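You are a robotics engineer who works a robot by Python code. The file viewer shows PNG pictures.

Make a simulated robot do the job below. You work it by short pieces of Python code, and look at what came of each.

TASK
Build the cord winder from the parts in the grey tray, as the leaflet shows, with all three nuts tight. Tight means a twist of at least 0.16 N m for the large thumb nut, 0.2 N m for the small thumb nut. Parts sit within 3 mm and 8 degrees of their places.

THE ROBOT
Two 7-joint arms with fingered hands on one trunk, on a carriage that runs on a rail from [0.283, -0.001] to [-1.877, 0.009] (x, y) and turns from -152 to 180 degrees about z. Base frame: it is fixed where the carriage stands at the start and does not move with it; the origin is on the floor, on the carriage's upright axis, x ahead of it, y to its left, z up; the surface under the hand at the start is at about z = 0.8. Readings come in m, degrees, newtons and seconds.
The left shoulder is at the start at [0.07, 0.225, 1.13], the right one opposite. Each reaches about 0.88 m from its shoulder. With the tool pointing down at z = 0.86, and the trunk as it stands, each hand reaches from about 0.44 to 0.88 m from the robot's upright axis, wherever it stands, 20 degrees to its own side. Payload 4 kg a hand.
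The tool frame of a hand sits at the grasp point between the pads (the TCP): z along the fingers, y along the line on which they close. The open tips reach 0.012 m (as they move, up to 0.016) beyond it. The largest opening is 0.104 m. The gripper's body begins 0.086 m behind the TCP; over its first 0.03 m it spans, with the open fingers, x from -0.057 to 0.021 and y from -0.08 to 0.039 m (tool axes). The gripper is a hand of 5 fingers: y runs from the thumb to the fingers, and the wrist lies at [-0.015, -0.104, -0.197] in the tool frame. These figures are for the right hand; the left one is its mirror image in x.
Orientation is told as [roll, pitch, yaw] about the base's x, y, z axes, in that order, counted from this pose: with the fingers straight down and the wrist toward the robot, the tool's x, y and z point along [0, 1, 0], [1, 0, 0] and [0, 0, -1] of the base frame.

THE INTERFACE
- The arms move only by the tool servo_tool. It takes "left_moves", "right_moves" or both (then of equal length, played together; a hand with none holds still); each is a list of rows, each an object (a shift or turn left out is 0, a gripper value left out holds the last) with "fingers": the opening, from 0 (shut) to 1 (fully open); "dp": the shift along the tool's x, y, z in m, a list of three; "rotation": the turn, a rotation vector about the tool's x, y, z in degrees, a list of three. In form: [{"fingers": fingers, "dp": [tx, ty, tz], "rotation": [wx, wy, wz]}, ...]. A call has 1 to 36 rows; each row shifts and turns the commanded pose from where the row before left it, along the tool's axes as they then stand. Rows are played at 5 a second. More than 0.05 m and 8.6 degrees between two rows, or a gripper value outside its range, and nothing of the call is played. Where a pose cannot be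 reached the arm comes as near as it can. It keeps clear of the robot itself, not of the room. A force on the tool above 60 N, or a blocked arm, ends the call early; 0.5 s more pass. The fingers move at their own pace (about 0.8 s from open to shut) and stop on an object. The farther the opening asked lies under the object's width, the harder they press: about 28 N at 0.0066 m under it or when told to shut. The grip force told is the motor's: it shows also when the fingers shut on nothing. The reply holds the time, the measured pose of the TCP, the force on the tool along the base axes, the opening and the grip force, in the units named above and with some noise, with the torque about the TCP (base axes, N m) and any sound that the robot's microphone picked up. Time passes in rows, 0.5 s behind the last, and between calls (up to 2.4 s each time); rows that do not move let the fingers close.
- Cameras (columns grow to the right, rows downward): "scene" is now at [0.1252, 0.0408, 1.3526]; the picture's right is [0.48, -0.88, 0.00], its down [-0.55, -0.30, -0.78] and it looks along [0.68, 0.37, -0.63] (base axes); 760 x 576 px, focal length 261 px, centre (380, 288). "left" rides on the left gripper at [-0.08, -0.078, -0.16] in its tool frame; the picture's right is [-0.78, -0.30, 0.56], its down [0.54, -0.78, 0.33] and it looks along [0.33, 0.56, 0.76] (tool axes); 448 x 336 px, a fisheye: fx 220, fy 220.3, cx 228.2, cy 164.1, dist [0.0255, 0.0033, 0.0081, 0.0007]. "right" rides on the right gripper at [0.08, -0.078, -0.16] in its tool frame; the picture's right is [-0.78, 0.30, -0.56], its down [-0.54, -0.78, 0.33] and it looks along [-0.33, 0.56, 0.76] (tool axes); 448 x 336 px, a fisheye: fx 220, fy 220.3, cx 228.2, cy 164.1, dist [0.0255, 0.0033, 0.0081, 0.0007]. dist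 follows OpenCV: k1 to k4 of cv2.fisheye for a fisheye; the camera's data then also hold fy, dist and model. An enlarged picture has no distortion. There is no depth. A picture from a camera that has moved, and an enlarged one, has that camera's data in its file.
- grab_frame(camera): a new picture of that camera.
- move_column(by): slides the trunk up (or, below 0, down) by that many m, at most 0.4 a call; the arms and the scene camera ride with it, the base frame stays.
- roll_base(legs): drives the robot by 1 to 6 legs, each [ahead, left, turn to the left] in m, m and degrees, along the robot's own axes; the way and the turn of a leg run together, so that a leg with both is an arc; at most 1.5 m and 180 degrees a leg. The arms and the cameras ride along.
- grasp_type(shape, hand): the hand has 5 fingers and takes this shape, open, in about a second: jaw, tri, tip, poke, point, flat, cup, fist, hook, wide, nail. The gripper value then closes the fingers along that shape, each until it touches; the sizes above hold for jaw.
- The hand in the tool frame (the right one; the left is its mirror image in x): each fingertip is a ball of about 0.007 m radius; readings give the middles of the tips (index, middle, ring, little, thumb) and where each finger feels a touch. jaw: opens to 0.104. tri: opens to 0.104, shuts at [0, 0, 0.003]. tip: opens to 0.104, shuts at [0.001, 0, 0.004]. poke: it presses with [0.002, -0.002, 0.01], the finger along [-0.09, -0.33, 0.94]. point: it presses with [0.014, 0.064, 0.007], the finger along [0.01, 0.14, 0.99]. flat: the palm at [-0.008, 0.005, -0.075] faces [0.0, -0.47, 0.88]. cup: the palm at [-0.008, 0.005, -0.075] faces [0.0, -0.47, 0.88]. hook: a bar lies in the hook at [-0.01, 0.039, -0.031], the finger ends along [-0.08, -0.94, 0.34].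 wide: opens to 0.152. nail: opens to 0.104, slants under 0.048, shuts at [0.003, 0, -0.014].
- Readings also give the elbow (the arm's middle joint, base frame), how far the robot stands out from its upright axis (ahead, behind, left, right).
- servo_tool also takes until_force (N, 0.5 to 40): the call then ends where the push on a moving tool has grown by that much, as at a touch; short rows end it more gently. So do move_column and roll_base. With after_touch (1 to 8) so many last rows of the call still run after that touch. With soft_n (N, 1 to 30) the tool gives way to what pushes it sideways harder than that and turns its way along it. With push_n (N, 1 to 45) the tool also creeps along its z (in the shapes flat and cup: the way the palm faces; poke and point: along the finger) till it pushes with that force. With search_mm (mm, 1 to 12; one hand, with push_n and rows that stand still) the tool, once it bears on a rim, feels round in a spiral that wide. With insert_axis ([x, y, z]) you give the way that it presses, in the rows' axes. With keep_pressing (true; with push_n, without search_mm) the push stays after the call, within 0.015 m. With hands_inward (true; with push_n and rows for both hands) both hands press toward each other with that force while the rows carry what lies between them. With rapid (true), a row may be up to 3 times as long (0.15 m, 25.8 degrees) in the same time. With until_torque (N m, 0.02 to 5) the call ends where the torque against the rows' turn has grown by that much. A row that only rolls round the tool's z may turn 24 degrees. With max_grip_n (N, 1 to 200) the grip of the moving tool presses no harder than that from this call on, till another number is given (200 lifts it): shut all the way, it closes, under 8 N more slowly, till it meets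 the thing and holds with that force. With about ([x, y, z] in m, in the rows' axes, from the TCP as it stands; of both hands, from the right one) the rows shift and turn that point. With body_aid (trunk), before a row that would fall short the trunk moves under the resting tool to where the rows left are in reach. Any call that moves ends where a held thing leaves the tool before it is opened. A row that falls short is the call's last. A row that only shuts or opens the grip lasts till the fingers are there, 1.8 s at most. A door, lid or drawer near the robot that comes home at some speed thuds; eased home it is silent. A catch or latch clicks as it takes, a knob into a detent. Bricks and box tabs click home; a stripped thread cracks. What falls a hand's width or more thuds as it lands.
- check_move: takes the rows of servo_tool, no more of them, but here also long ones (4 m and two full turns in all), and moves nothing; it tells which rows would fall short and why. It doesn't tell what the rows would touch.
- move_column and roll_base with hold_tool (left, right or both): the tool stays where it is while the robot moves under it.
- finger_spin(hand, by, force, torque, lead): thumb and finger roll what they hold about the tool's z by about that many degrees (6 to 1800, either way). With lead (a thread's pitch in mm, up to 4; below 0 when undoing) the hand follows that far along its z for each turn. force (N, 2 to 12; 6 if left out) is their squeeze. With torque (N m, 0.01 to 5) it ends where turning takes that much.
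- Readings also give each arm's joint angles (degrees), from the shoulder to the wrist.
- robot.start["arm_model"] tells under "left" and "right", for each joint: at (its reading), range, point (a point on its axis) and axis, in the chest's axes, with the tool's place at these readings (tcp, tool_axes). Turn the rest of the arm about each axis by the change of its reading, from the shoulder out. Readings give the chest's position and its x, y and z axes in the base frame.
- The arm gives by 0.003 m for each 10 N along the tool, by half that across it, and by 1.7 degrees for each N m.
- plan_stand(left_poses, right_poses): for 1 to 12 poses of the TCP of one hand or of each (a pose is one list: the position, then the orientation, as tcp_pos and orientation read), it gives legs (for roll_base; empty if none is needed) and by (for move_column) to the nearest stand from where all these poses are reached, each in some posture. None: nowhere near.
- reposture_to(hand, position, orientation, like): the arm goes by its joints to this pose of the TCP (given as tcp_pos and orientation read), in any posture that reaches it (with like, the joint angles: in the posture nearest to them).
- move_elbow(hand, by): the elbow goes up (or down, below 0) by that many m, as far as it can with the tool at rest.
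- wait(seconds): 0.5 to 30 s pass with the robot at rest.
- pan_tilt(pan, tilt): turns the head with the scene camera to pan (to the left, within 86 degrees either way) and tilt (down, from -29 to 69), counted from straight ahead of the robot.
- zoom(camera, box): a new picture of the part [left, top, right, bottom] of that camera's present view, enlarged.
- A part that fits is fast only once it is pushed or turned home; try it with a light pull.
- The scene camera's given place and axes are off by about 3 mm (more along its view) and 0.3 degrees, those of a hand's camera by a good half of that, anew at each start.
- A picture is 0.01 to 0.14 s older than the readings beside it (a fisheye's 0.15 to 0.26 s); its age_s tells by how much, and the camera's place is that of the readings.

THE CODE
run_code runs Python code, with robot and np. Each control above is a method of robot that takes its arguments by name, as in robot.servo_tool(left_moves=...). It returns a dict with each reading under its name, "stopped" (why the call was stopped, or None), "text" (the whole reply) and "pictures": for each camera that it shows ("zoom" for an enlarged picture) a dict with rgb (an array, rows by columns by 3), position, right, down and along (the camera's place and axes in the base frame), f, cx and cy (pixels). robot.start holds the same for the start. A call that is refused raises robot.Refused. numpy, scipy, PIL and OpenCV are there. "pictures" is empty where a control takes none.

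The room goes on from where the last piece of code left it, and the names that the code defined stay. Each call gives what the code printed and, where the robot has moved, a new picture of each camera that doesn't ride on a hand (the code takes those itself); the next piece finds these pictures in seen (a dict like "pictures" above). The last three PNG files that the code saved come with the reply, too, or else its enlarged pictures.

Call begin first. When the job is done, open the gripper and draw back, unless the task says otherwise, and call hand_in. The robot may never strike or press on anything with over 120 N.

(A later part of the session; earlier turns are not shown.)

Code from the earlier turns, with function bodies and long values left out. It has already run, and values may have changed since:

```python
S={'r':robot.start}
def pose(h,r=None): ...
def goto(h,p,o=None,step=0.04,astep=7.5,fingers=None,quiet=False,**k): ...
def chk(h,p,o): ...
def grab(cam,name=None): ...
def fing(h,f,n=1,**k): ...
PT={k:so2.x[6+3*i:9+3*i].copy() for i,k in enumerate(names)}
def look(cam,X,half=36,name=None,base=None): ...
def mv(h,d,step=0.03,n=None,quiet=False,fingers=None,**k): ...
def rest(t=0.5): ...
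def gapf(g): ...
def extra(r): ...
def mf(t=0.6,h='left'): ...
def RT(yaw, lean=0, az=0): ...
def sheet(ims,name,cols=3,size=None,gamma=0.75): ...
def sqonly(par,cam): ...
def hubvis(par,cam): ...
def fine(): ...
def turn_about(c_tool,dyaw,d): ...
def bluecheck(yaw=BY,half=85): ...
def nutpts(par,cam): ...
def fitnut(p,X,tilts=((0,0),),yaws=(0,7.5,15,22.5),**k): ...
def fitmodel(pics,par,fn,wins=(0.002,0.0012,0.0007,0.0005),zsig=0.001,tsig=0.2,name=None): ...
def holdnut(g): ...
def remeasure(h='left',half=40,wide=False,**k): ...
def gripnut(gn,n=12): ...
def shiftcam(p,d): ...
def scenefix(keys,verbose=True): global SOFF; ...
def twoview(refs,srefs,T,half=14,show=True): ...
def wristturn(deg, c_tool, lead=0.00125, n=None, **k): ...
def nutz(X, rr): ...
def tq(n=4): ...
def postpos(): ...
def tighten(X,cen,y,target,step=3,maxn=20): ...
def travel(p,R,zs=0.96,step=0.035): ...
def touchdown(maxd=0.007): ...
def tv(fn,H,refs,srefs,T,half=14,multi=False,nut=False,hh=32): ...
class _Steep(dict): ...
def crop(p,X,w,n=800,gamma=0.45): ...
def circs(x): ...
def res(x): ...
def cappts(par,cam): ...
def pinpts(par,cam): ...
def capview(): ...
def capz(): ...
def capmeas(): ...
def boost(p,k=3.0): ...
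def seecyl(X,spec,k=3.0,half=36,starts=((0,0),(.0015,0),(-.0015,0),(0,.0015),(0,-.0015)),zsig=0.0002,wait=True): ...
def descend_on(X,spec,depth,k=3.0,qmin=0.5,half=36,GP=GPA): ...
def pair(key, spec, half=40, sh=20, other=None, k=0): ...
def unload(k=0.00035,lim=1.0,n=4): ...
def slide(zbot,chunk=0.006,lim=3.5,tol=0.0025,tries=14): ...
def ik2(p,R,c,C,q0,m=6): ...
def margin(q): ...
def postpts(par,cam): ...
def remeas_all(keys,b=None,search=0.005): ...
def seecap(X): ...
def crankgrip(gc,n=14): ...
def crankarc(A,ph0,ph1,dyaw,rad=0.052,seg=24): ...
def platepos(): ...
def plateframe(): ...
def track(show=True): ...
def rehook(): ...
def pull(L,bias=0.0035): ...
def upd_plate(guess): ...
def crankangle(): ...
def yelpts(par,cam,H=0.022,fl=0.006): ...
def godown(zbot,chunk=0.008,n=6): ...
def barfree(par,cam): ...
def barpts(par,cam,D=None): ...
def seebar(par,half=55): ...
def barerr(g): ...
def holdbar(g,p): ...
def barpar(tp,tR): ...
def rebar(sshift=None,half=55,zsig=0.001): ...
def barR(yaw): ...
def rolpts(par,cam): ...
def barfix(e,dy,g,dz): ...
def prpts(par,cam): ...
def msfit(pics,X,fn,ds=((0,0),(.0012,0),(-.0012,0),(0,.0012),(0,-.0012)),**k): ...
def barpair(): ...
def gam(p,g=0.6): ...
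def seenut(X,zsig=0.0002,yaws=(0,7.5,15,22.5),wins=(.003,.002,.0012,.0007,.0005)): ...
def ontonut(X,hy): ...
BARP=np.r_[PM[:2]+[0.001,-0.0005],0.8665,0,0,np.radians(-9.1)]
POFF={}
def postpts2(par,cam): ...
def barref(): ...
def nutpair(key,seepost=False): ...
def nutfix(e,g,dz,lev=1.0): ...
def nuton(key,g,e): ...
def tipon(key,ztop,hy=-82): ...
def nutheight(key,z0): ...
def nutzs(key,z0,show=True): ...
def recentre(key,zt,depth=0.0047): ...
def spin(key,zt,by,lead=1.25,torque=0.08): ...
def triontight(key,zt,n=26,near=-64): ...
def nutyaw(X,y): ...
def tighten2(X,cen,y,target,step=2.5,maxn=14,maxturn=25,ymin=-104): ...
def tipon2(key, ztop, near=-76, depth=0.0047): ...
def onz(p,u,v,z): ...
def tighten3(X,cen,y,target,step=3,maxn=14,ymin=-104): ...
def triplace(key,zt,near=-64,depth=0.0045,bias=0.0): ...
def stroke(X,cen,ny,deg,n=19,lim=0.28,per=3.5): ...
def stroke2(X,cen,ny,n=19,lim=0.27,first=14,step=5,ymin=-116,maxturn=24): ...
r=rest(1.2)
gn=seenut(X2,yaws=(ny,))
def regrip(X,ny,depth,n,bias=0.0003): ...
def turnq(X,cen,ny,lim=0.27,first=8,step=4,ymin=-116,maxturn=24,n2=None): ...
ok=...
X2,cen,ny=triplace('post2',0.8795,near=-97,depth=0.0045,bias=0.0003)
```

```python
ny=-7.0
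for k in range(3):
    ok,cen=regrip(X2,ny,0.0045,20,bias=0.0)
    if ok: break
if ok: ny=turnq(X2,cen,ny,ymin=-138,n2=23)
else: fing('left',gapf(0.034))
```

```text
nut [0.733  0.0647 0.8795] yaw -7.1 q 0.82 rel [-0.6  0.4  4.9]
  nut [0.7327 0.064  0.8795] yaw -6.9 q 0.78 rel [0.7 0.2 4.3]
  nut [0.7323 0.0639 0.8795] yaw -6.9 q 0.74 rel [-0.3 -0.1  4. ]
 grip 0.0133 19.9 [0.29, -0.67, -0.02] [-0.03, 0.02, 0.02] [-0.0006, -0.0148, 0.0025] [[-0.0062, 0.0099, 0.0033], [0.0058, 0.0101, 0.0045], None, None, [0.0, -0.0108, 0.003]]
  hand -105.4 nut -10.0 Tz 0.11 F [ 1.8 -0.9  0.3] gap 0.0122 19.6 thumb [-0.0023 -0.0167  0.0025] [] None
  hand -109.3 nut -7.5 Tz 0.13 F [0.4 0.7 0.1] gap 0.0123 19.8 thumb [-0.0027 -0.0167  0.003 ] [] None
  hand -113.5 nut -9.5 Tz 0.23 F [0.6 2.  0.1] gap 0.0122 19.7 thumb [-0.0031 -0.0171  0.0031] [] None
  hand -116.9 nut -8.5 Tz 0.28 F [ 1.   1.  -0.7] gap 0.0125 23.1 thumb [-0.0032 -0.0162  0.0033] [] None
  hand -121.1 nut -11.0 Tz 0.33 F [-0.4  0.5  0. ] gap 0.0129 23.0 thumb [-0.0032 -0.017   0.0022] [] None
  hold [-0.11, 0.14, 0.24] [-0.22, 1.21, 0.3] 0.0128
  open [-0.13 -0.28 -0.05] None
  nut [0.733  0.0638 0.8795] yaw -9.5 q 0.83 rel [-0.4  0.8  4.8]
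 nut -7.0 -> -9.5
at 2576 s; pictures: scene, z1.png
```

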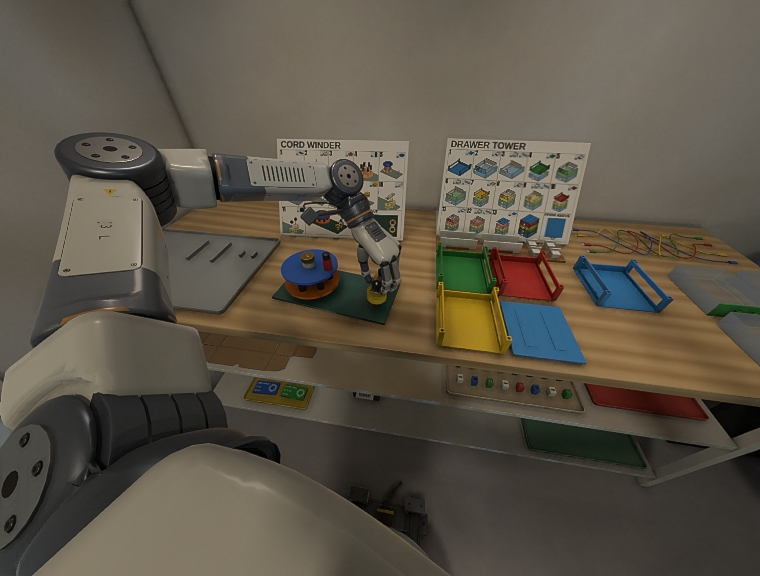

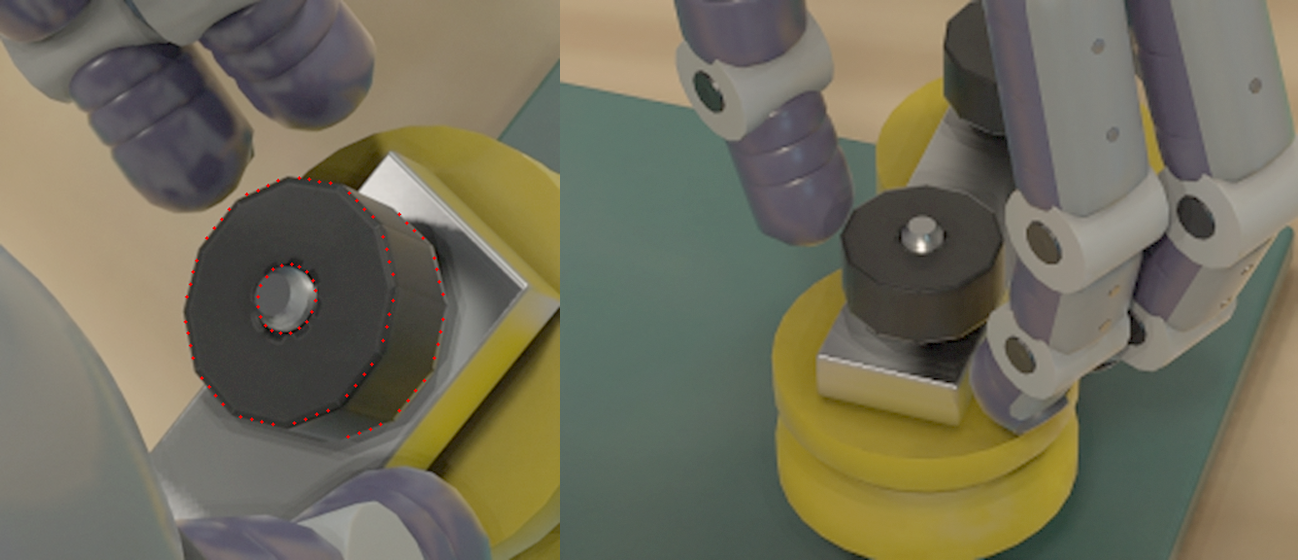

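```python
def turns(X,cen,ny,lim=0.27,first=12,step=3,ymin=-138,maxturn=13,n2=23):
    y=ny
    for i in range(16):
        d=first if i==0 else step
        r=wristturn(d,cen,n=int(np.ceil(d/3.5)),lead=0.0015);T0=r['left_ft_torque'][2];snd=[f'{k}={v}' for k,v in extra(r).items() if 'touch' not in k and 'mean' not in k];stp=r['stopped']
        T,F=tq(2);T=(2*T[2]+T0)/3;r=S['r'];t=np.array(r['left_fingertips']);y,g=nutyaw(X,y)
        print('  hand',r['left_orientation'][2],'nut',round(y,1),'Tz',round(T,3),'F',F.round(1),'gap',r['left_finger_gap'],r['left_finger_force'],'thumb',t[4],snd,stp)
        if r['left_finger_gap']<0.010 or stp or snd or abs(t[4,0])>0.006 or t[4,2]<0 or T>=lim or r['left_orientation'][2]<ymin or ny-y>maxturn or np.hypot(*F[:2])>7: break
        if n2 and T>0.13: fing('left',0,max_grip_n=n2);n2=None
    if r['left_finger_gap']>0.008: fing('left',gapf(0.034));print('  open',mf(),S['r'].get('left_touch'))
    gn=seenut(X,yaws=(y,y-4));print(' nut',round(ny,1),'->',np.degrees(gn['par'][5]).round(1))
    sheet(gn['ims']+[gam(look('scene',X,half=12))],'z1.png',size=560,gamma=.9);return np.degrees(gn['par'][5])
X2,cen,ny=triplace('post2',0.8795,near=-97,depth=0.0045);ny=(ny+15)%30-15
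for k in range(3):
    ok,cen=regrip(X2,ny,0.0045,20,bias=0.0)
    if ok: break
if ok: ny=turns(X2,cen,ny,lim=0.30)
else: fing('left',gapf(0.034))
```

```text
nut [0.7334 0.0648 0.8795] yaw 20.7 q 0.81 rel [ -1.    0.1 -24.4]
 hand yaw -99.34540391019871
  nut [0.7326 0.0645 0.8795] yaw 20.3 q 0.84 rel [ -1.2   0.2 -13.1]
  nut [0.7329 0.0646 0.8795] yaw 21.5 q 0.84 rel [-0.4  0.5  5.2]
  nut [0.733  0.064  0.8795] yaw 20.8 q 0.75 rel [-0.1 -0.6  4.8]
  nut [0.7333 0.0646 0.8795] yaw 21.7 q 0.83 rel [-0.3 -0.4  4.2]
  nut [0.7333 0.0645 0.8795] yaw -9.2 q 0.77 rel [-0.3 -0.4  4.2]
 grip 0.0123 17.4 [0.13, -1.01, 0.24] [0.02, 0.03, 0.05] [-0.0003, -0.016, 0.0029] [[-0.0068, 0.0089, 0.0047], [0.0059, 0.0107, 0.0042], None, None, [-0.0012, -0.0109, 0.0027]]
  nut [0.7325 0.0643 0.8795] yaw -9.0 q 0.77 rel [-0.3 -0.2  4.6]
 grip 0.0142 20.4 [0.33, -0.35, -0.25] [-0.02, 0.02, 0.07] [-0.0003, -0.0161, 0.0016] [[-0.0072, 0.0086, 0.0035], [0.0068, 0.0112, 0.0029], None, None, [-0.0004, -0.0111, 0.0021]]
  hand -110.8 nut -9.1 Tz 0.157 F [ 0.1 -0.6 -0.1] gap 0.0136 20.6 thumb [-0.0029 -0.0164  0.0029] [] None
  hand -113.8 nut -10.5 Tz 0.29 F [-1.   0.5  0. ] gap 0.0133 23.2 thumb [-0.0016 -0.0162  0.0026] [] None
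  hand -116.3 nut -10.5 Tz 0.313 F [-1.8  1.1  0.1] gap 0.0128 23.5 thumb [-0.0013 -0.0159  0.0018] [] None
  open [0.   0.05 0.46] None
  nut [0.7328 0.0643 0.8795] yaw -11.5 q 0.86 rel [-0.8  0.5  4.6]
 nut -8.3 -> -11.5
at 2604 s; pictures: scene, z1.png
```

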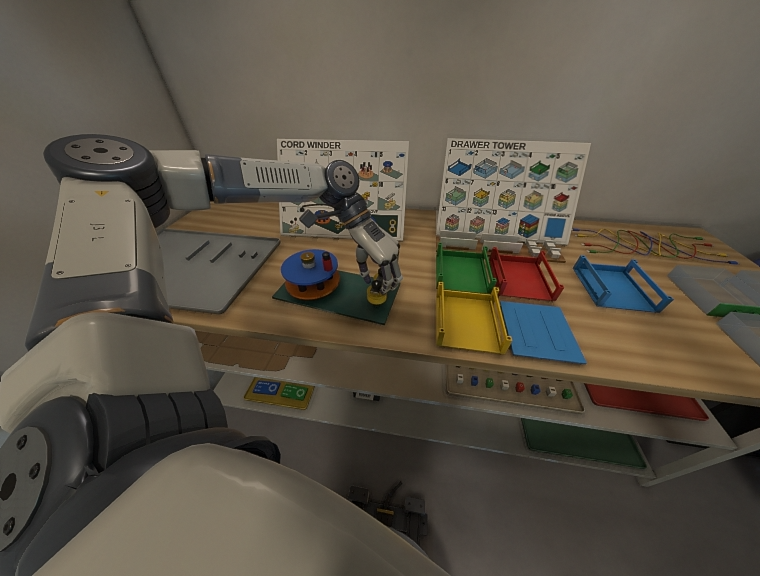

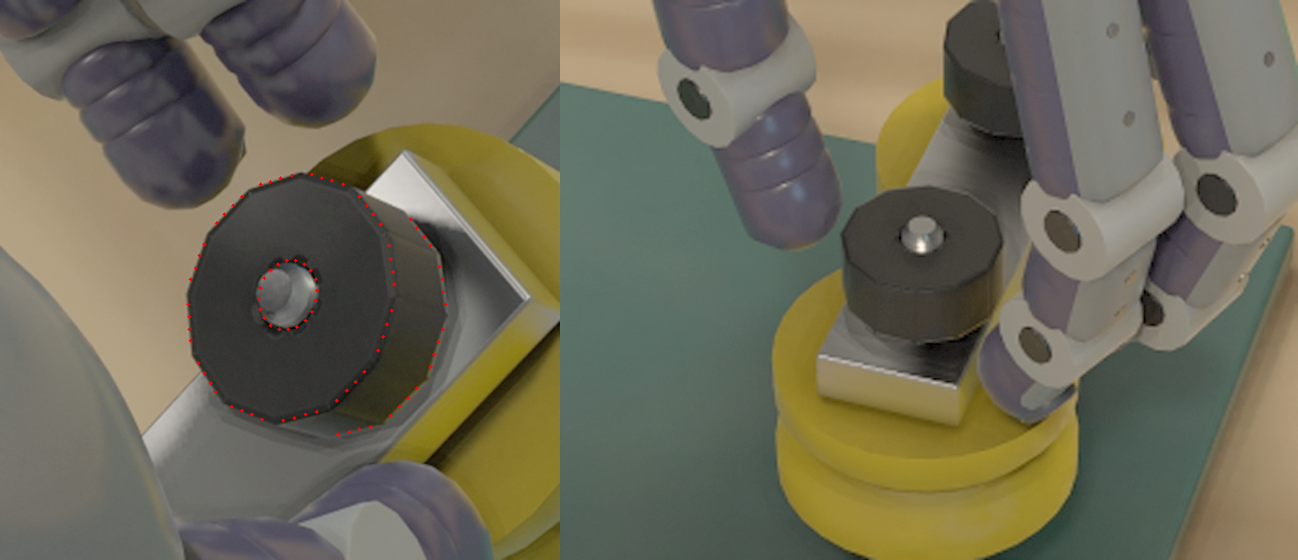

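```python
X2,cen,ny=triplace('post2',0.8795,near=-97,depth=0.0045);ny=(ny+15)%30-15
for k in range(3):
    ok,cen=regrip(X2,ny,0.0043,20,bias=0.0)
    if ok: break
assert ok
y=ny
for i in range(6):
    d=9 if i==0 else 3
    r=wristturn(d,cen,n=int(np.ceil(d/3.5)),lead=0.0015);T,F=tq(2);r=S['r'];y,g=nutyaw(X2,y);tp,tR=pose('left')
    u=np.array([np.cos(BARP[5]),np.sin(BARP[5]),0]);M=np.array([u,[-u[1],u[0],0],[0,0,1]])
    print(' hand',r['left_orientation'][2],'nut',round(y,1),'T',T.round(2),F.round(1),r['left_finger_force'],[((M@(tp+tR@np.array(t)-g['C']))*1000).round(1).tolist() for t in r['left_touch'] if t])
    if T[2]>0.26 or abs(r['left_fingertips'][4][0])>0.006: break
    if i==1: fing('left',0,max_grip_n=23)
sheet(g['ims']+[gam(look('scene',X2-[0,0,.008],half=9))],'z1.png',size=700,gamma=.9)
```

```text
  nut [0.7333 0.0646 0.8795] yaw -11.2 q 0.83 rel [ -1.    1.3 -24. ]
 hand yaw -101.23570284928431
  nut [0.7331 0.0635 0.8795] yaw -11.2 q 0.74 rel [ -0.4  -0.6 -12.9]
  nut [0.7324 0.0639 0.8795] yaw -10.6 q 0.8 rel [-0.8 -0.1  4.2]
  nut [0.7323 0.0638 0.8795] yaw -11.2 q 0.78 rel [-0.9 -0.1  4. ]
  nut [0.7332 0.0639 0.8795] yaw -10.1 q 0.75 rel [ 0.3 -0.2  3.7]
  nut [0.7332 0.0639 0.8795] yaw -10.4 q 0.77 rel [ 0.3 -0.2  3.8]
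  nut [0.7326 0.0633 0.8795] yaw -10.7 q 0.77 rel [0.1 0.  5.2]
  nut [0.7324 0.0642 0.8795] yaw -10.7 q 0.82 rel [0.1 0.8 3.9]
  nut [0.7329 0.0642 0.8795] yaw -10.5 q 0.76 rel [0.1 0.1 5.2]
  nut [0.7327 0.0642 0.8795] yaw -10.6 q 0.76 rel [0.1 0.1 4.2]
 grip 0.0162 14.2 [-0.93, 0.91, 0.15] [-0.02, 0.02, -0.01] [0.0003, -0.0161, 0.0026] [[-0.0062, 0.0084, 0.0044], [0.0068, 0.0102, 0.0043], None, None, [-0.0001, -0.0101, 0.0025]]
  nut [0.7327 0.0642 0.8795] yaw -10.4 q 0.78 rel [0.1 0.1 4.3]
 grip 0.0135 20.2 [-0.2, 0.95, -0.09] [0.02, 0.0, 0.04] [-0.0008, -0.016, 0.0032] [[-0.0061, 0.0089, 0.0042], [0.0059, 0.0098, 0.0036], None, None, [-0.0002, -0.011, 0.0031]]
 hand -110.0 nut -11.3 T [0.02 0.   0.1 ] [ 0.2 -0.2 -0.1] 19.7 [[-9.9, -7.0, -5.6], [5.2, -9.5, -5.9], [-0.0, 11.6, -4.2]]
 hand -112.8 nut -12.5 T [-0.02 -0.01  0.16] [-1.   0.5  0. ] 19.8 [[-9.4, -5.5, -4.9], [5.2, -9.8, -4.9], [2.1, 11.7, -4.4]]
 hand -115.8 nut -13.0 T [-0.01  0.    0.24] [-3.   2.2 -0. ] 22.8 [[-9.7, -4.3, -2.9], [1.7, -9.4, -3.6], [1.9, 13.1, -2.3]]
 hand -118.7 nut -15.1 T [-0.04 -0.    0.26] [-1.3  1.9 -0.1] 23.0 [[-9.2, -2.9, -3.3], [3.0, -9.7, -3.4], [3.5, 13.3, -2.4]]
 hand -121.8 nut -18.1 T [-0.02  0.03  0.27] [-1.9  2.9  0.1] 22.8 [[-10.4, -3.6, -2.3], [0.7, -8.9, -3.4], [3.3, 12.3, -1.8]]
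at 2638 s; pictures: scene, z1.png
```

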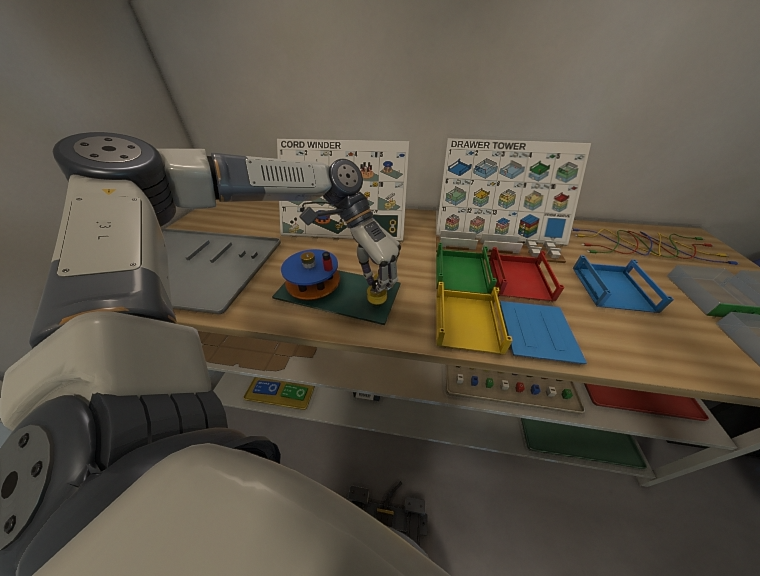

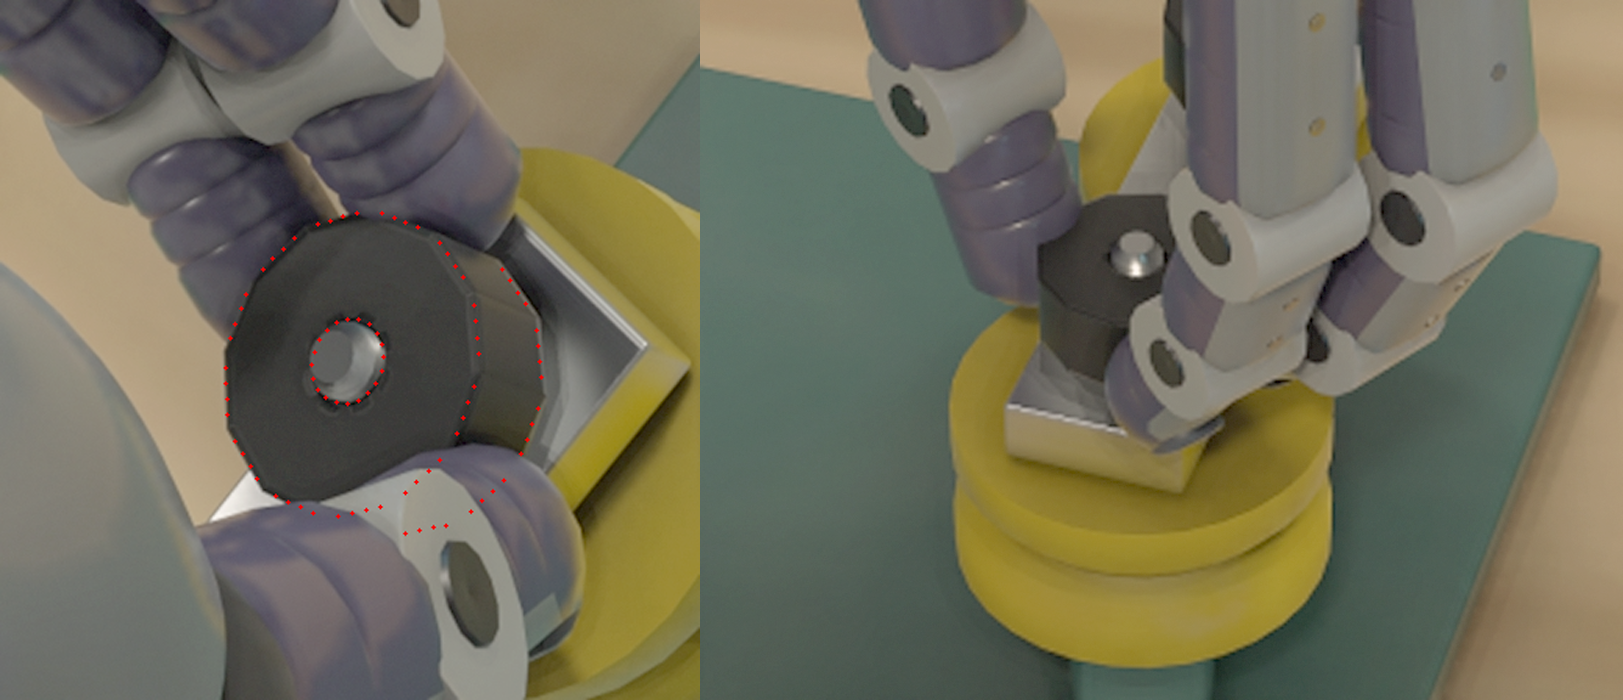

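```python
fing('left',gapf(0.034));print(mf(),S['r'].get('left_touch'));gn=seenut(X2,yaws=(y,y+3));NEARYAW=np.degrees(gn['par'][5])
r=mv('left',[0,0,0.02],step=0.004,until_force=3,quiet=True);assert not r['stopped']
mv('left',[0,0,0.02],step=0.012,quiet=True)
goto('left',[0.782,0.057,0.925],RT(-88),step=0.012);gn=seenut(np.r_[(BARP[:3]+POFF['post1'])[:2],0.8794])
for y in (-100,-115,-125): print(y,chk('left',[0.7824,0.0575,0.879],[0,0,y])['text'][:160])
```

```text
[0.16 0.16 0.13] None
  nut [0.7329 0.0644 0.8795] yaw -19.2 q 0.89 rel [-0.1  0.5  3.8]
left t=2644.1 p=[0.782, 0.0569, 0.9259] o=[-0.2, 0.2, -87.8] F=[0.0, 0.3, -0.6] T=[0.0, 0.0, 0.01] gap=0.0338 ff=0.0 stop=None
  nut [0.7813 0.0569 0.8795] yaw 7.5 q 0.8 rel [ -0.    1.  -42.7]
-100 every row is in reach
left fingertips at the last pose, as now bent (base frame): [[0.771, 0.035, 0.874], [0.787, 0.032, 0.874], [0.808, 0.06, 0.933], [0.819, 0
-115 every row is in reach
left fingertips at the last pose, as now bent (base frame): [[0.765, 0.039, 0.874], [0.781, 0.032, 0.874], [0.808, 0.053, 0.933], [0.819, 
-125 every row is in reach
left fingertips at the last pose, as now bent (base frame): [[0.762, 0.042, 0.875], [0.776, 0.032, 0.875], [0.807, 0.049, 0.934], [0.816,
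at 2645 s; pictures: scene, 5512_zoom.png, 5518_zoom.png
```

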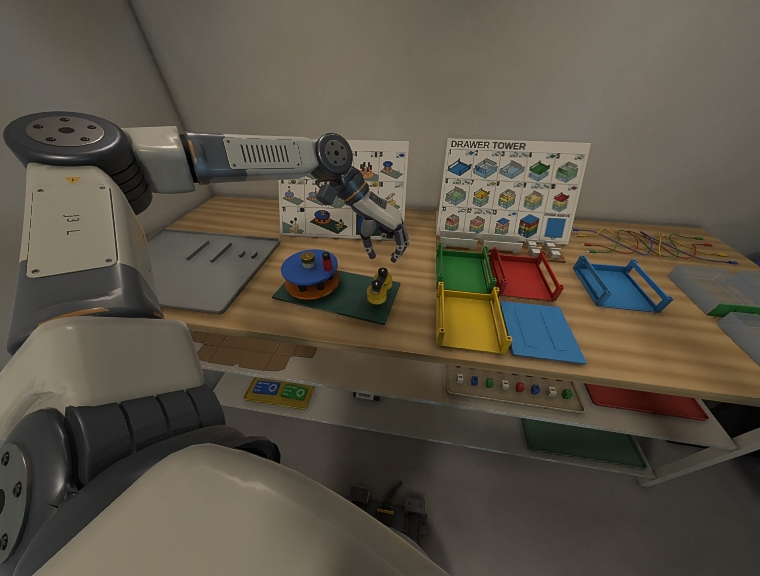

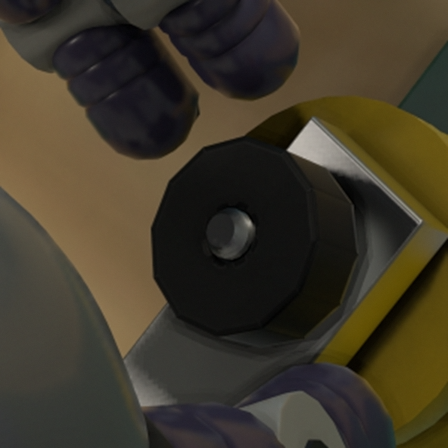

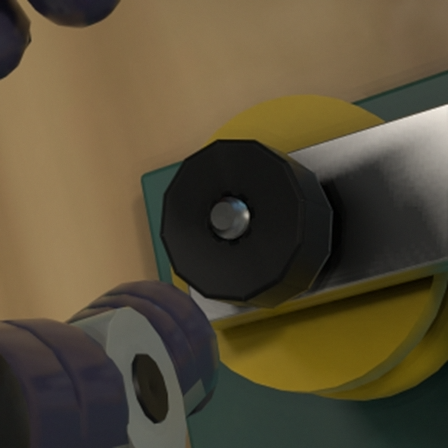

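```python
def turnt(X,cen,ny,lim=0.26,maxn=9,n2=23,ymin=-125):
    y=ny;u=np.array([np.cos(BARP[5]),np.sin(BARP[5]),0]);M=np.array([u,[-u[1],u[0],0],[0,0,1]])
    for i in range(maxn):
        d=9 if i==0 else 3
        r=wristturn(d,cen,n=int(np.ceil(d/3.5)),lead=0.0015);snd=[f'{k}={v}' for k,v in extra(r).items() if 'touch' not in k and 'mean' not in k];T,F=tq(2);r=S['r'];y,g=nutyaw(X,y);tp,tR=pose('left');t=np.array(r['left_fingertips'])
        print(' hand',r['left_orientation'][2],'nut',round(y,1),'T',T.round(2),F.round(1),r['left_finger_force'],[((M@(tp+tR@np.array(t_)-g['C']))*1000).round(1).tolist() for t_ in (r.get('left_touch') or []) if t_],snd)
        if T[2]>lim or abs(t[4,0])>0.006 or t[4,2]<0 or r['left_finger_gap']<0.010 or snd or np.hypot(*F[:2])>7 or r['left_orientation'][2]<ymin: break
        if i==1 and n2: fing('left',0,max_grip_n=n2)
    if r['left_finger_gap']>0.008: fing('left',gapf(0.034));print('  open',mf(),S['r'].get('left_touch'))
    gn=seenut(X,yaws=(y,y+3));sheet(g['ims']+[gam(look('scene',X-[0,0,.008],half=12))],'z1.png',size=560,gamma=.9);return np.degrees(gn['par'][5])
mv('left',[0,0,-0.02],step=0.01,quiet=True)
X1,cen,ny=triplace('post1',0.8794,near=-86,depth=0.0043);ny=(ny+15)%30-15;print(ny)
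for k in range(4):
    ok,cen=regrip(X1,ny,0.0043,20,bias=0.0)
    if ok: break
if ok: FARYAW=turnt(X1,cen,ny)
else: fing('left',gapf(0.034))
```

```text
nut [0.7814 0.058  0.8794] yaw 3.0 q 0.86 rel [ -1.3  -0.5 -24.9]
 hand yaw -87.00609138061192
  nut [0.781  0.0566 0.8795] yaw 2.5 q 0.76 rel [ -0.1   0.5 -13. ]
  nut [0.7804 0.0573 0.8794] yaw 3.2 q 0.84 rel [-1.3  1.2  5.2]
  nut [0.7814 0.057  0.8795] yaw 2.9 q 0.67 rel [ 0.6 -0.2  3.9]
  nut [0.7813 0.0571 0.8795] yaw 3.1 q 0.7 rel [ 0.5 -0.1  4. ]
3.066381411425418
  nut [0.7813 0.057  0.8795] yaw 3.3 q 0.7 rel [ 0.5 -0.1  4. ]
 grip 0.0135 19.7 [-2.08, -0.94, -0.09] [-0.09, -0.02, -0.08] [-0.0016, -0.0159, 0.0039] [[-0.0056, 0.009, 0.0043], [0.0102, 0.0138, 0.0106], None, None, [-0.0003, -0.0107, 0.0029]]
  nut [0.7815 0.0573 0.8795] yaw 3.4 q 0.89 rel [-0.5 -0.4  4.4]
  nut [0.7814 0.0569 0.8795] yaw 3.1 q 0.82 rel [ 0.6 -0.3  4.4]
  nut [0.7814 0.0568 0.8795] yaw 3.1 q 0.83 rel [ 0.6 -0.3  4.4]
  nut [0.7819 0.0572 0.8795] yaw 3.6 q 0.81 rel [-0.5  0.3  4.1]
 grip 0.0153 14.0 [-0.01, -0.28, 0.06] [-0.02, -0.03, 0.04] [0.0004, -0.0175, 0.0032] [[-0.0063, 0.0101, 0.0032], [0.0052, 0.0098, 0.0043], None, None, [0.0006, -0.0122, 0.0031]]
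  nut [0.782  0.0573 0.8795] yaw 2.8 q 0.8 rel [-0.4  0.4  4.1]
 grip 0.0151 13.7 [-0.9, 1.34, -0.13] [-0.01, 0.0, 0.0] [-0.0002, -0.016, 0.003] [[-0.0053, 0.0083, 0.0049], [0.006, 0.0098, 0.0038], None, None, [-0.0002, -0.0107, 0.0034]]
  nut [0.782  0.0573 0.8795] yaw 2.9 q 0.8 rel [-0.4  0.4  4.1]
 grip 0.0157 14.1 [-0.78, 0.82, -0.03] [0.03, 0.02, 0.02] [0.0001, -0.0168, 0.003] [[-0.0057, 0.0086, 0.0038], [0.0067, 0.0101, 0.0028], None, None, [-0.0005, -0.0118, 0.0033]]
at 2680 s; pictures: scene, 5570_zoom.png, 5577_zoom.png, 5584_zoom.png
```

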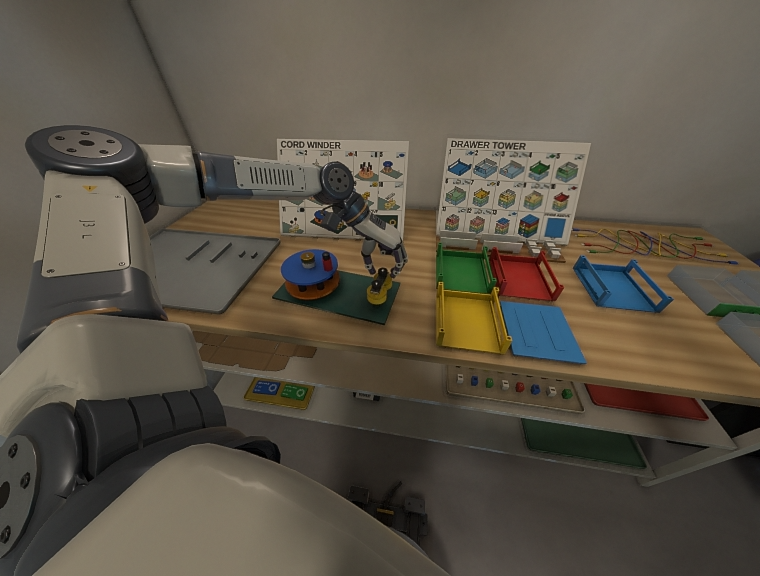

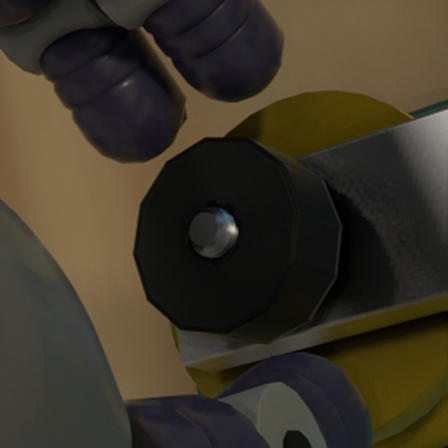

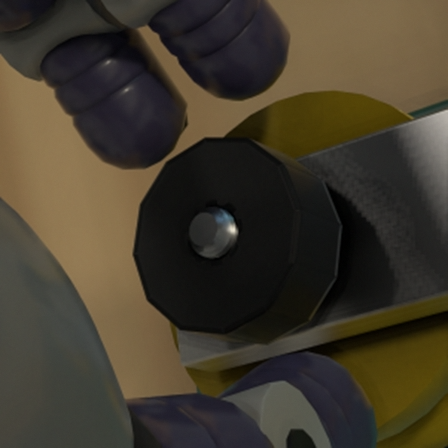

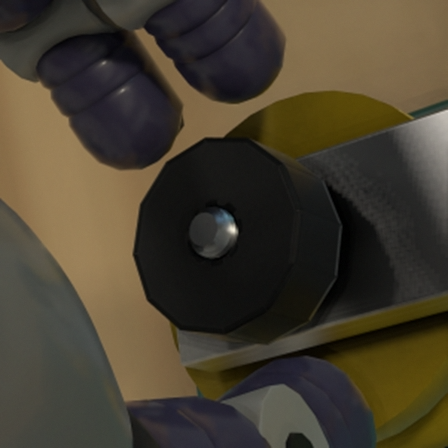

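```python
ny=3.0
for k in range(4):
    ok,cen=regrip(X1,ny,0.0043,18,bias=0.0)
    r=S['r']
    if np.hypot(*r['left_mean force'][:2])<2 and r['left_touch'][1] and r['left_touch'][1][2]<0.008:
        fing('left',0,max_grip_n=20);r=rest(1.0);print(' second',r['left_finger_gap'],r['left_finger_force'],r['left_mean force'],r['left_ft_torque'],r['left_touch'])
        ok=r['left_finger_force']>17 and np.hypot(*r['left_mean force'][:2])<2.6 and r['left_touch'][1][2]<0.008
    else: ok=False
    if ok: break
if ok: FARYAW=turnt(X1,cen,ny)
else: fing('left',gapf(0.034))
```

```text
nut [0.782  0.0573 0.8795] yaw 3.0 q 0.78 rel [-0.4  0.4  4.1]
 grip 0.0158 12.6 [-1.04, 0.46, -0.16] [0.0, 0.03, 0.03] [0.0005, -0.017, 0.0031] [[-0.0066, 0.0086, 0.0041], [0.0059, 0.0099, 0.0029], None, None, [0.0014, -0.0122, 0.0027]]
 second 0.0156 14.1 [-1.63, 1.3, -0.23] [-0.01, 0.02, 0.02] [[-0.0063, 0.0084, 0.0042], [0.0065, 0.0103, 0.0033], None, None, [0.0006, -0.0116, 0.0027]]
  nut [0.782  0.0573 0.8795] yaw 2.4 q 0.85 rel [-0.4  0.4  4.1]
 grip 0.0148 12.1 [-0.45, 0.79, 0.02] [0.0, 0.01, 0.06] [0.0005, -0.0173, 0.003] [[-0.005, 0.0092, 0.004], [0.0064, 0.0098, 0.0031], None, None, [-0.0009, -0.0121, 0.0029]]
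 second 0.0144 14.0 [-1.06, 1.0, -0.32] [0.01, 0.02, 0.01] [[-0.0056, 0.0093, 0.0037], [0.0058, 0.0104, 0.0028], None, None, [0.0001, -0.0119, 0.0034]]
  nut [0.782  0.0573 0.8795] yaw 2.5 q 0.84 rel [-0.4  0.4  4.1]
 grip 0.0145 13.2 [-1.35, -0.29, -0.06] [-0.02, 0.03, -0.01] [-0.0003, -0.0172, 0.0034] [[-0.006, 0.0089, 0.0037], [0.0058, 0.01, 0.0025], None, None, [0.0006, -0.0123, 0.0029]]
 second 0.0145 13.8 [-1.23, -0.04, 0.05] [-0.01, -0.02, 0.02] [[-0.0075, 0.0087, 0.0042], [0.0064, 0.0101, 0.0033], None, None, [-0.0007, -0.0119, 0.0035]]
  nut [0.7813 0.0574 0.8795] yaw 2.8 q 0.85 rel [-0.4  0.4  4. ]
 grip 0.0156 13.0 [-0.48, 0.88, 0.0] [0.04, 0.0, 0.02] [0.001, -0.0171, 0.0029] [[-0.0058, 0.0092, 0.0036], [0.0062, 0.0102, 0.0029], None, None, [0.0007, -0.0118, 0.0036]]
 second 0.0143 19.8 [-0.65, 2.21, 0.19] [0.01, -0.02, 0.08] [[-0.006, 0.0092, 0.0042], [0.0054, 0.01, 0.0023], None, None, [0.0002, -0.0109, 0.0032]]
 hand -95.5 nut 1.3 T [0.   0.   0.13] [ 1.   2.8 -0.1] 20.5 [[-5.2, -9.3, -4.8], [7.7, -7.0, -5.2], [-1.2, 13.1, -4.0]] []
 hand -98.3 nut 2.5 T [-0.   -0.    0.22] [-0.7  4.   0.3] 19.7 [[-7.1, -8.5, -6.2], [7.6, -8.1, -4.7], [-0.3, 12.0, -4.8]] []
 hand -101.5 nut 0.9 T [-0.01  0.06  0.16] [-1.2  1.5  0. ] 23.0 [[-4.8, -10.5, -5.9], [13.8, -4.1, -0.1]] []
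  open [0.4  0.17 0.18] None
  nut [0.7817 0.0571 0.8795] yaw 2.5 q 0.81 rel [-0.8  1.9  3.8]
at 2715 s; pictures: scene, z1.png
```

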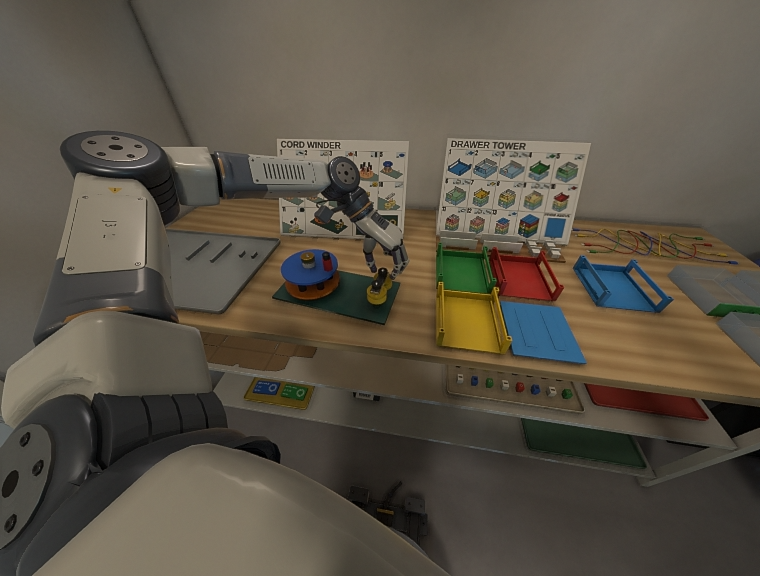

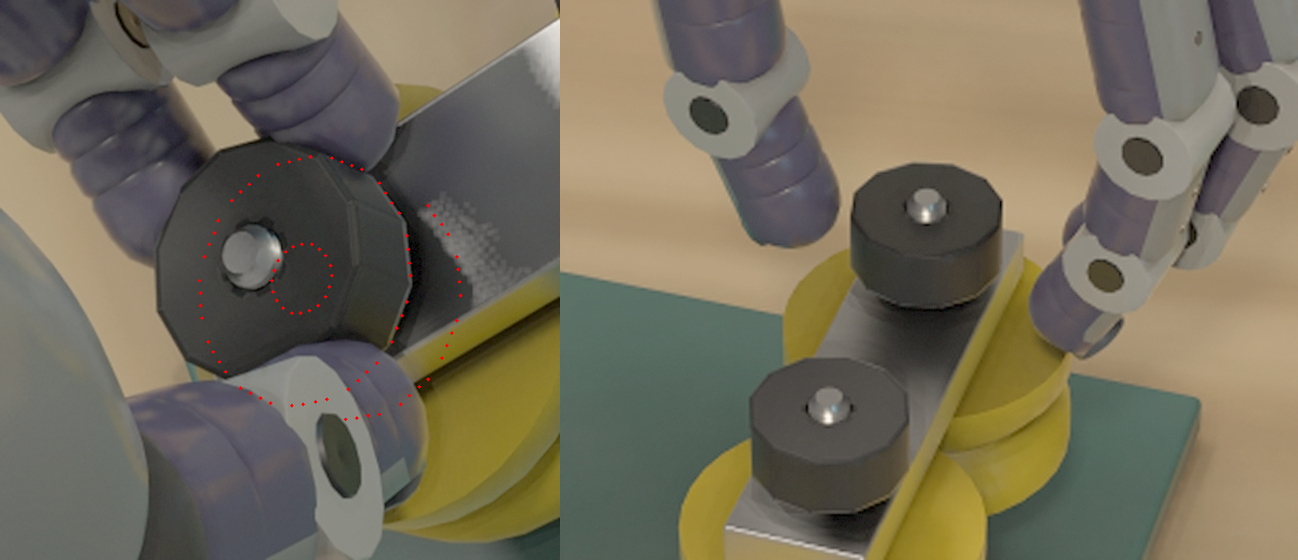

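```python
X1,cen,ny=triplace('post1',0.8794,near=-86,depth=0.0043);ny=2.6
for k in range(5):
    ok,cen=regrip(X1,ny,0.0044,20,bias=-0.0002)
    r=S['r']
    if not ok and np.hypot(*r['left_mean force'][:2])<2 and r['left_touch'][1] and r['left_touch'][1][2]<0.008:
        fing('left',0,max_grip_n=20.5);r=rest(1.0);print(' second',r['left_finger_gap'],r['left_finger_force'],r['left_mean force'],r['left_ft_torque'])
        ok=r['left_finger_force']>17 and np.hypot(*r['left_mean force'][:2])<2.6
    ok=ok and r['left_touch'][1][2]<0.008
    if ok: break
if ok: FARYAW=turnt(X1,cen,ny,lim=0.255,n2=None,ymin=-112)
else: fing('left',gapf(0.034))
```

```text
nut [0.7813 0.0574 0.8794] yaw 3.0 q 0.9 rel [  0.1  -0.2 -24.8]
 hand yaw -86.97281096877799
  nut [0.7821 0.0565 0.8795] yaw 3.6 q 0.76 rel [  1.3  -0.2 -13.4]
  nut [0.7817 0.0571 0.8795] yaw 3.1 q 0.84 rel [0.  0.2 5.3]
  nut [0.7816 0.0571 0.8795] yaw 3.2 q 0.69 rel [-0.2  0.2  5.2]
  nut [0.7815 0.0571 0.8795] yaw 3.4 q 0.81 rel [-0.2  0.2  5.2]
  nut [0.7815 0.0578 0.8795] yaw 3.7 q 0.83 rel [-0.3  0.4  4.3]
 grip 0.0141 19.6 [-2.0, 1.44, -0.09] [-0.06, 0.03, -0.12] [-0.0006, -0.0176, 0.0032] [[-0.0074, 0.0083, 0.0037], [0.012, 0.0133, 0.0118], None, None, [0.0009, -0.0119, 0.0027]]
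  nut [0.7819 0.0578 0.8795] yaw 2.6 q 0.85 rel [-0.2  1.   4.7]
  nut [0.7814 0.0576 0.8795] yaw 3.1 q 0.84 rel [-0.1  0.   4.7]
 grip 0.0148 20.3 [-1.39, 0.67, 0.03] [-0.02, 0.0, -0.03] [0.0003, -0.0161, 0.0032] [[-0.0058, 0.0095, 0.004], [0.0112, 0.0133, 0.0103], None, None, [0.0014, -0.0106, 0.0034]]
  nut [0.7812 0.0571 0.8795] yaw 3.3 q 0.84 rel [0.3 0.1 4.9]
 grip 0.0151 20.3 [-0.92, -0.8, 0.34] [-0.1, -0.05, -0.05] [0.0006, -0.016, 0.0037] [[-0.0069, 0.0083, 0.0026], [0.0113, 0.0134, 0.0107], None, None, [0.0, -0.0118, 0.0031]]
  nut [0.7808 0.0562 0.8794] yaw 3.4 q 0.86 rel [0.4 0.1 4.7]
 grip 0.0159 17.7 [-0.14, -0.06, 0.45] [-0.01, 0.01, -0.02] [-0.0009, -0.0166, 0.0024] [[-0.0069, 0.0095, 0.0034], [0.0077, 0.0105, 0.0042], None, None, [0.0001, -0.0115, 0.0033]]
 second 0.0144 21.1 [-1.21, 0.31, 0.53] [-0.05, -0.01, -0.01]
 hand -95.8 nut 4.6 T [-0.02  0.02  0.09] [-0.7 -0.6  0.2] 20.4 [[-6.5, -8.9, -5.4], [7.8, -9.7, -5.0], [-0.9, 11.1, -3.6]] []
 hand -98.9 nut 3.8 T [-0.05 -0.02  0.13] [-2.5  0.1  0. ] 21.0 [[-7.0, -8.4, -4.6], [7.5, -9.2, -4.5], [-0.1, 10.9, -3.0]] []
 hand -101.6 nut 1.3 T [-0.    0.    0.18] [-2.4 -0.8 -0.1] 20.6 [[-7.6, -7.9, -5.3], [6.0, -8.7, -4.1], [-0.5, 11.4, -2.6]] []
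 hand -104.4 nut -1.2 T [ 0.   -0.02  0.33] [-3.3 -0.5  0.2] 20.4 [[-9.6, -8.4, -5.7], [5.5, -10.1, -4.3], [-0.6, 11.3, -2.6]] []
  open [ 0.11 -0.19  0.09] None
  nut [0.7806 0.0565 0.8795] yaw 1.4 q 0.84 rel [ 0.  -0.6  4.3]
at 2757 s; pictures: scene, z1.png
```

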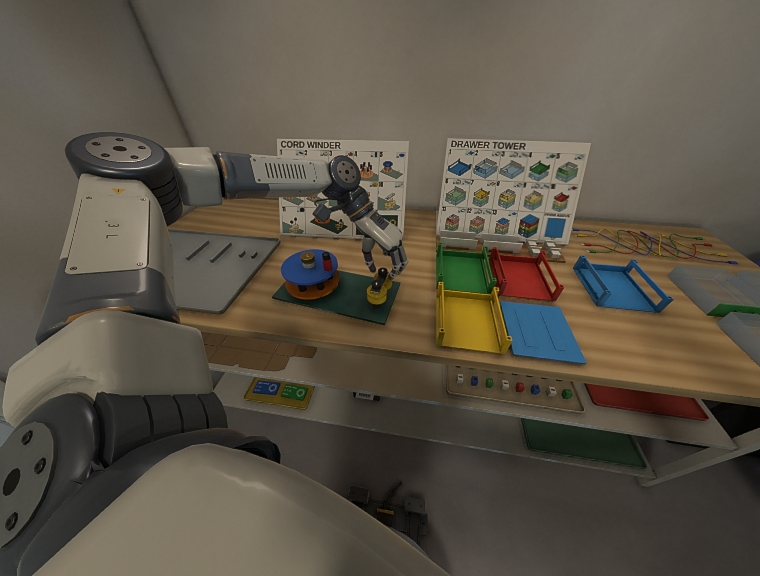

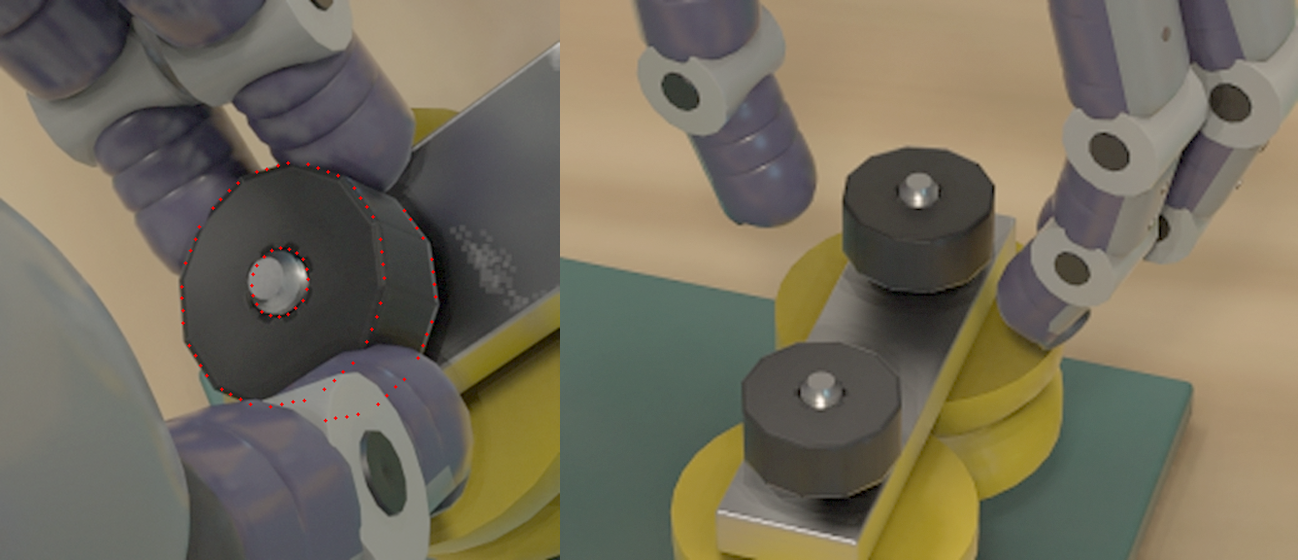

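```python
r=mv('left',[0,0,0.02],step=0.004,until_force=3,quiet=True);assert not r['stopped']
mv('left',[0,0,0.085],step=0.02,quiet=True);fing('left',1.0,max_grip_n=200)
goto('left',[0.76,0.08,1.0],RT(-50),step=0.02);goto('left',[0.76,0.17,1.03],RT(-30),step=0.03);print(S['r']['left_elbow']);rest()
b=grab('left'); remeas_all(['axle'],b); print(PT['axle'],plateframe()[2]); print(crankangle())
sheet([gam(look('left',[0.77,0.17,0.85],half=130,base=b))],'z0.png',size=800,gamma=.9)
p=robot.zoom(camera='scene',box=[262,235,412,335])['pictures']['zoom'];sheet([gam(p)],'z1.png',size=800,gamma=.9)
```

```text
left t=2767.1 p=[0.7615, 0.0812, 1.0018] o=[0.2, -0.4, -50.3] F=[1.0, 0.2, 0.2] T=[0.0, 0.0, -0.01] gap=0.1 ff=0.1 stop=None
left t=2768.4 p=[0.7614, 0.1675, 1.0299] o=[0.3, 0.5, -29.8] F=[-0.3, 0.1, -0.4] T=[-0.02, 0.02, 0.02] gap=0.1 ff=0.0 stop=None
[0.4759, 0.4645, 1.1475]
  axle [0.7859 0.2441 0.9044] [2.6 0.7 0. ] 0.33
[0.7833 0.2434 0.9044] -7.847744365422807
 crank -7.3 plate -9.2 r 0.0519 0.98 [0.43, 1.0, 1.0]
(np.float64(-7.285681331534076), {'par': array([7.75036659e-01, 1.92370403e-01, 9.18993177e-01, 1.06605350e-03,
       5.15912985e-04]), 'C': array([0.77503666, 0.1923704 , 0.91899318]), 'axis': array([ 5.15912865e-04, -1.06605325e-03,  9.99999299e-01]), 'tilt': array([0.06108037, 0.02955964]), 'q': 0.9767441860465116, 'ims': [array([[[146, 120,  83],
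        [146, 121,  84],
        [145, 121,  83],
        ...,
        [ 55,  73,  66],
        [ 53,  72,  65],
        [ 53,  73,  65]],

       [[145, 120,  82],
        [144, 120,  82],
        [145, 122,  83],
        ...,
        [ 54,  72,  66],
        [ 54,  71,  65],
        [ 54,  72,  65]],

       [[145, 121,  83],
        [145, 121,  83],
        [144, 120,  82],
        ...,
        [ 54,  72,  65],
        [ 52,  70,  63],
        [ 53,  71,  64]],

       ...,

       [[ 87,  85,  78],
        [ 87,  85,  78],
        [ 84,  83,  76],
        ...,
        [ 92,  46,   8],
        [ 93,  46,   8],
        [ 93,  46,   8]],

       [[ 89,  87,  80],
        [ 90,  88,  81],
        [ 87,  85,  79],
        ...,
        [ 93,  47,   9],
        [ 93,  47,   9],
        [ 94,  48,  10]],

       [[ 91,  90,  83],
        [ 90,  88,  82],
        [ 89,  87,  81],
        ...,
        [ 91,  46,   8],
        [ 91,  47,   8],
        [ 92,  47,   9]]], shape=(448, 448, 3), dtype=uint8)]})
at 2769 s; pictures: scene, z0.png, z1.png
```

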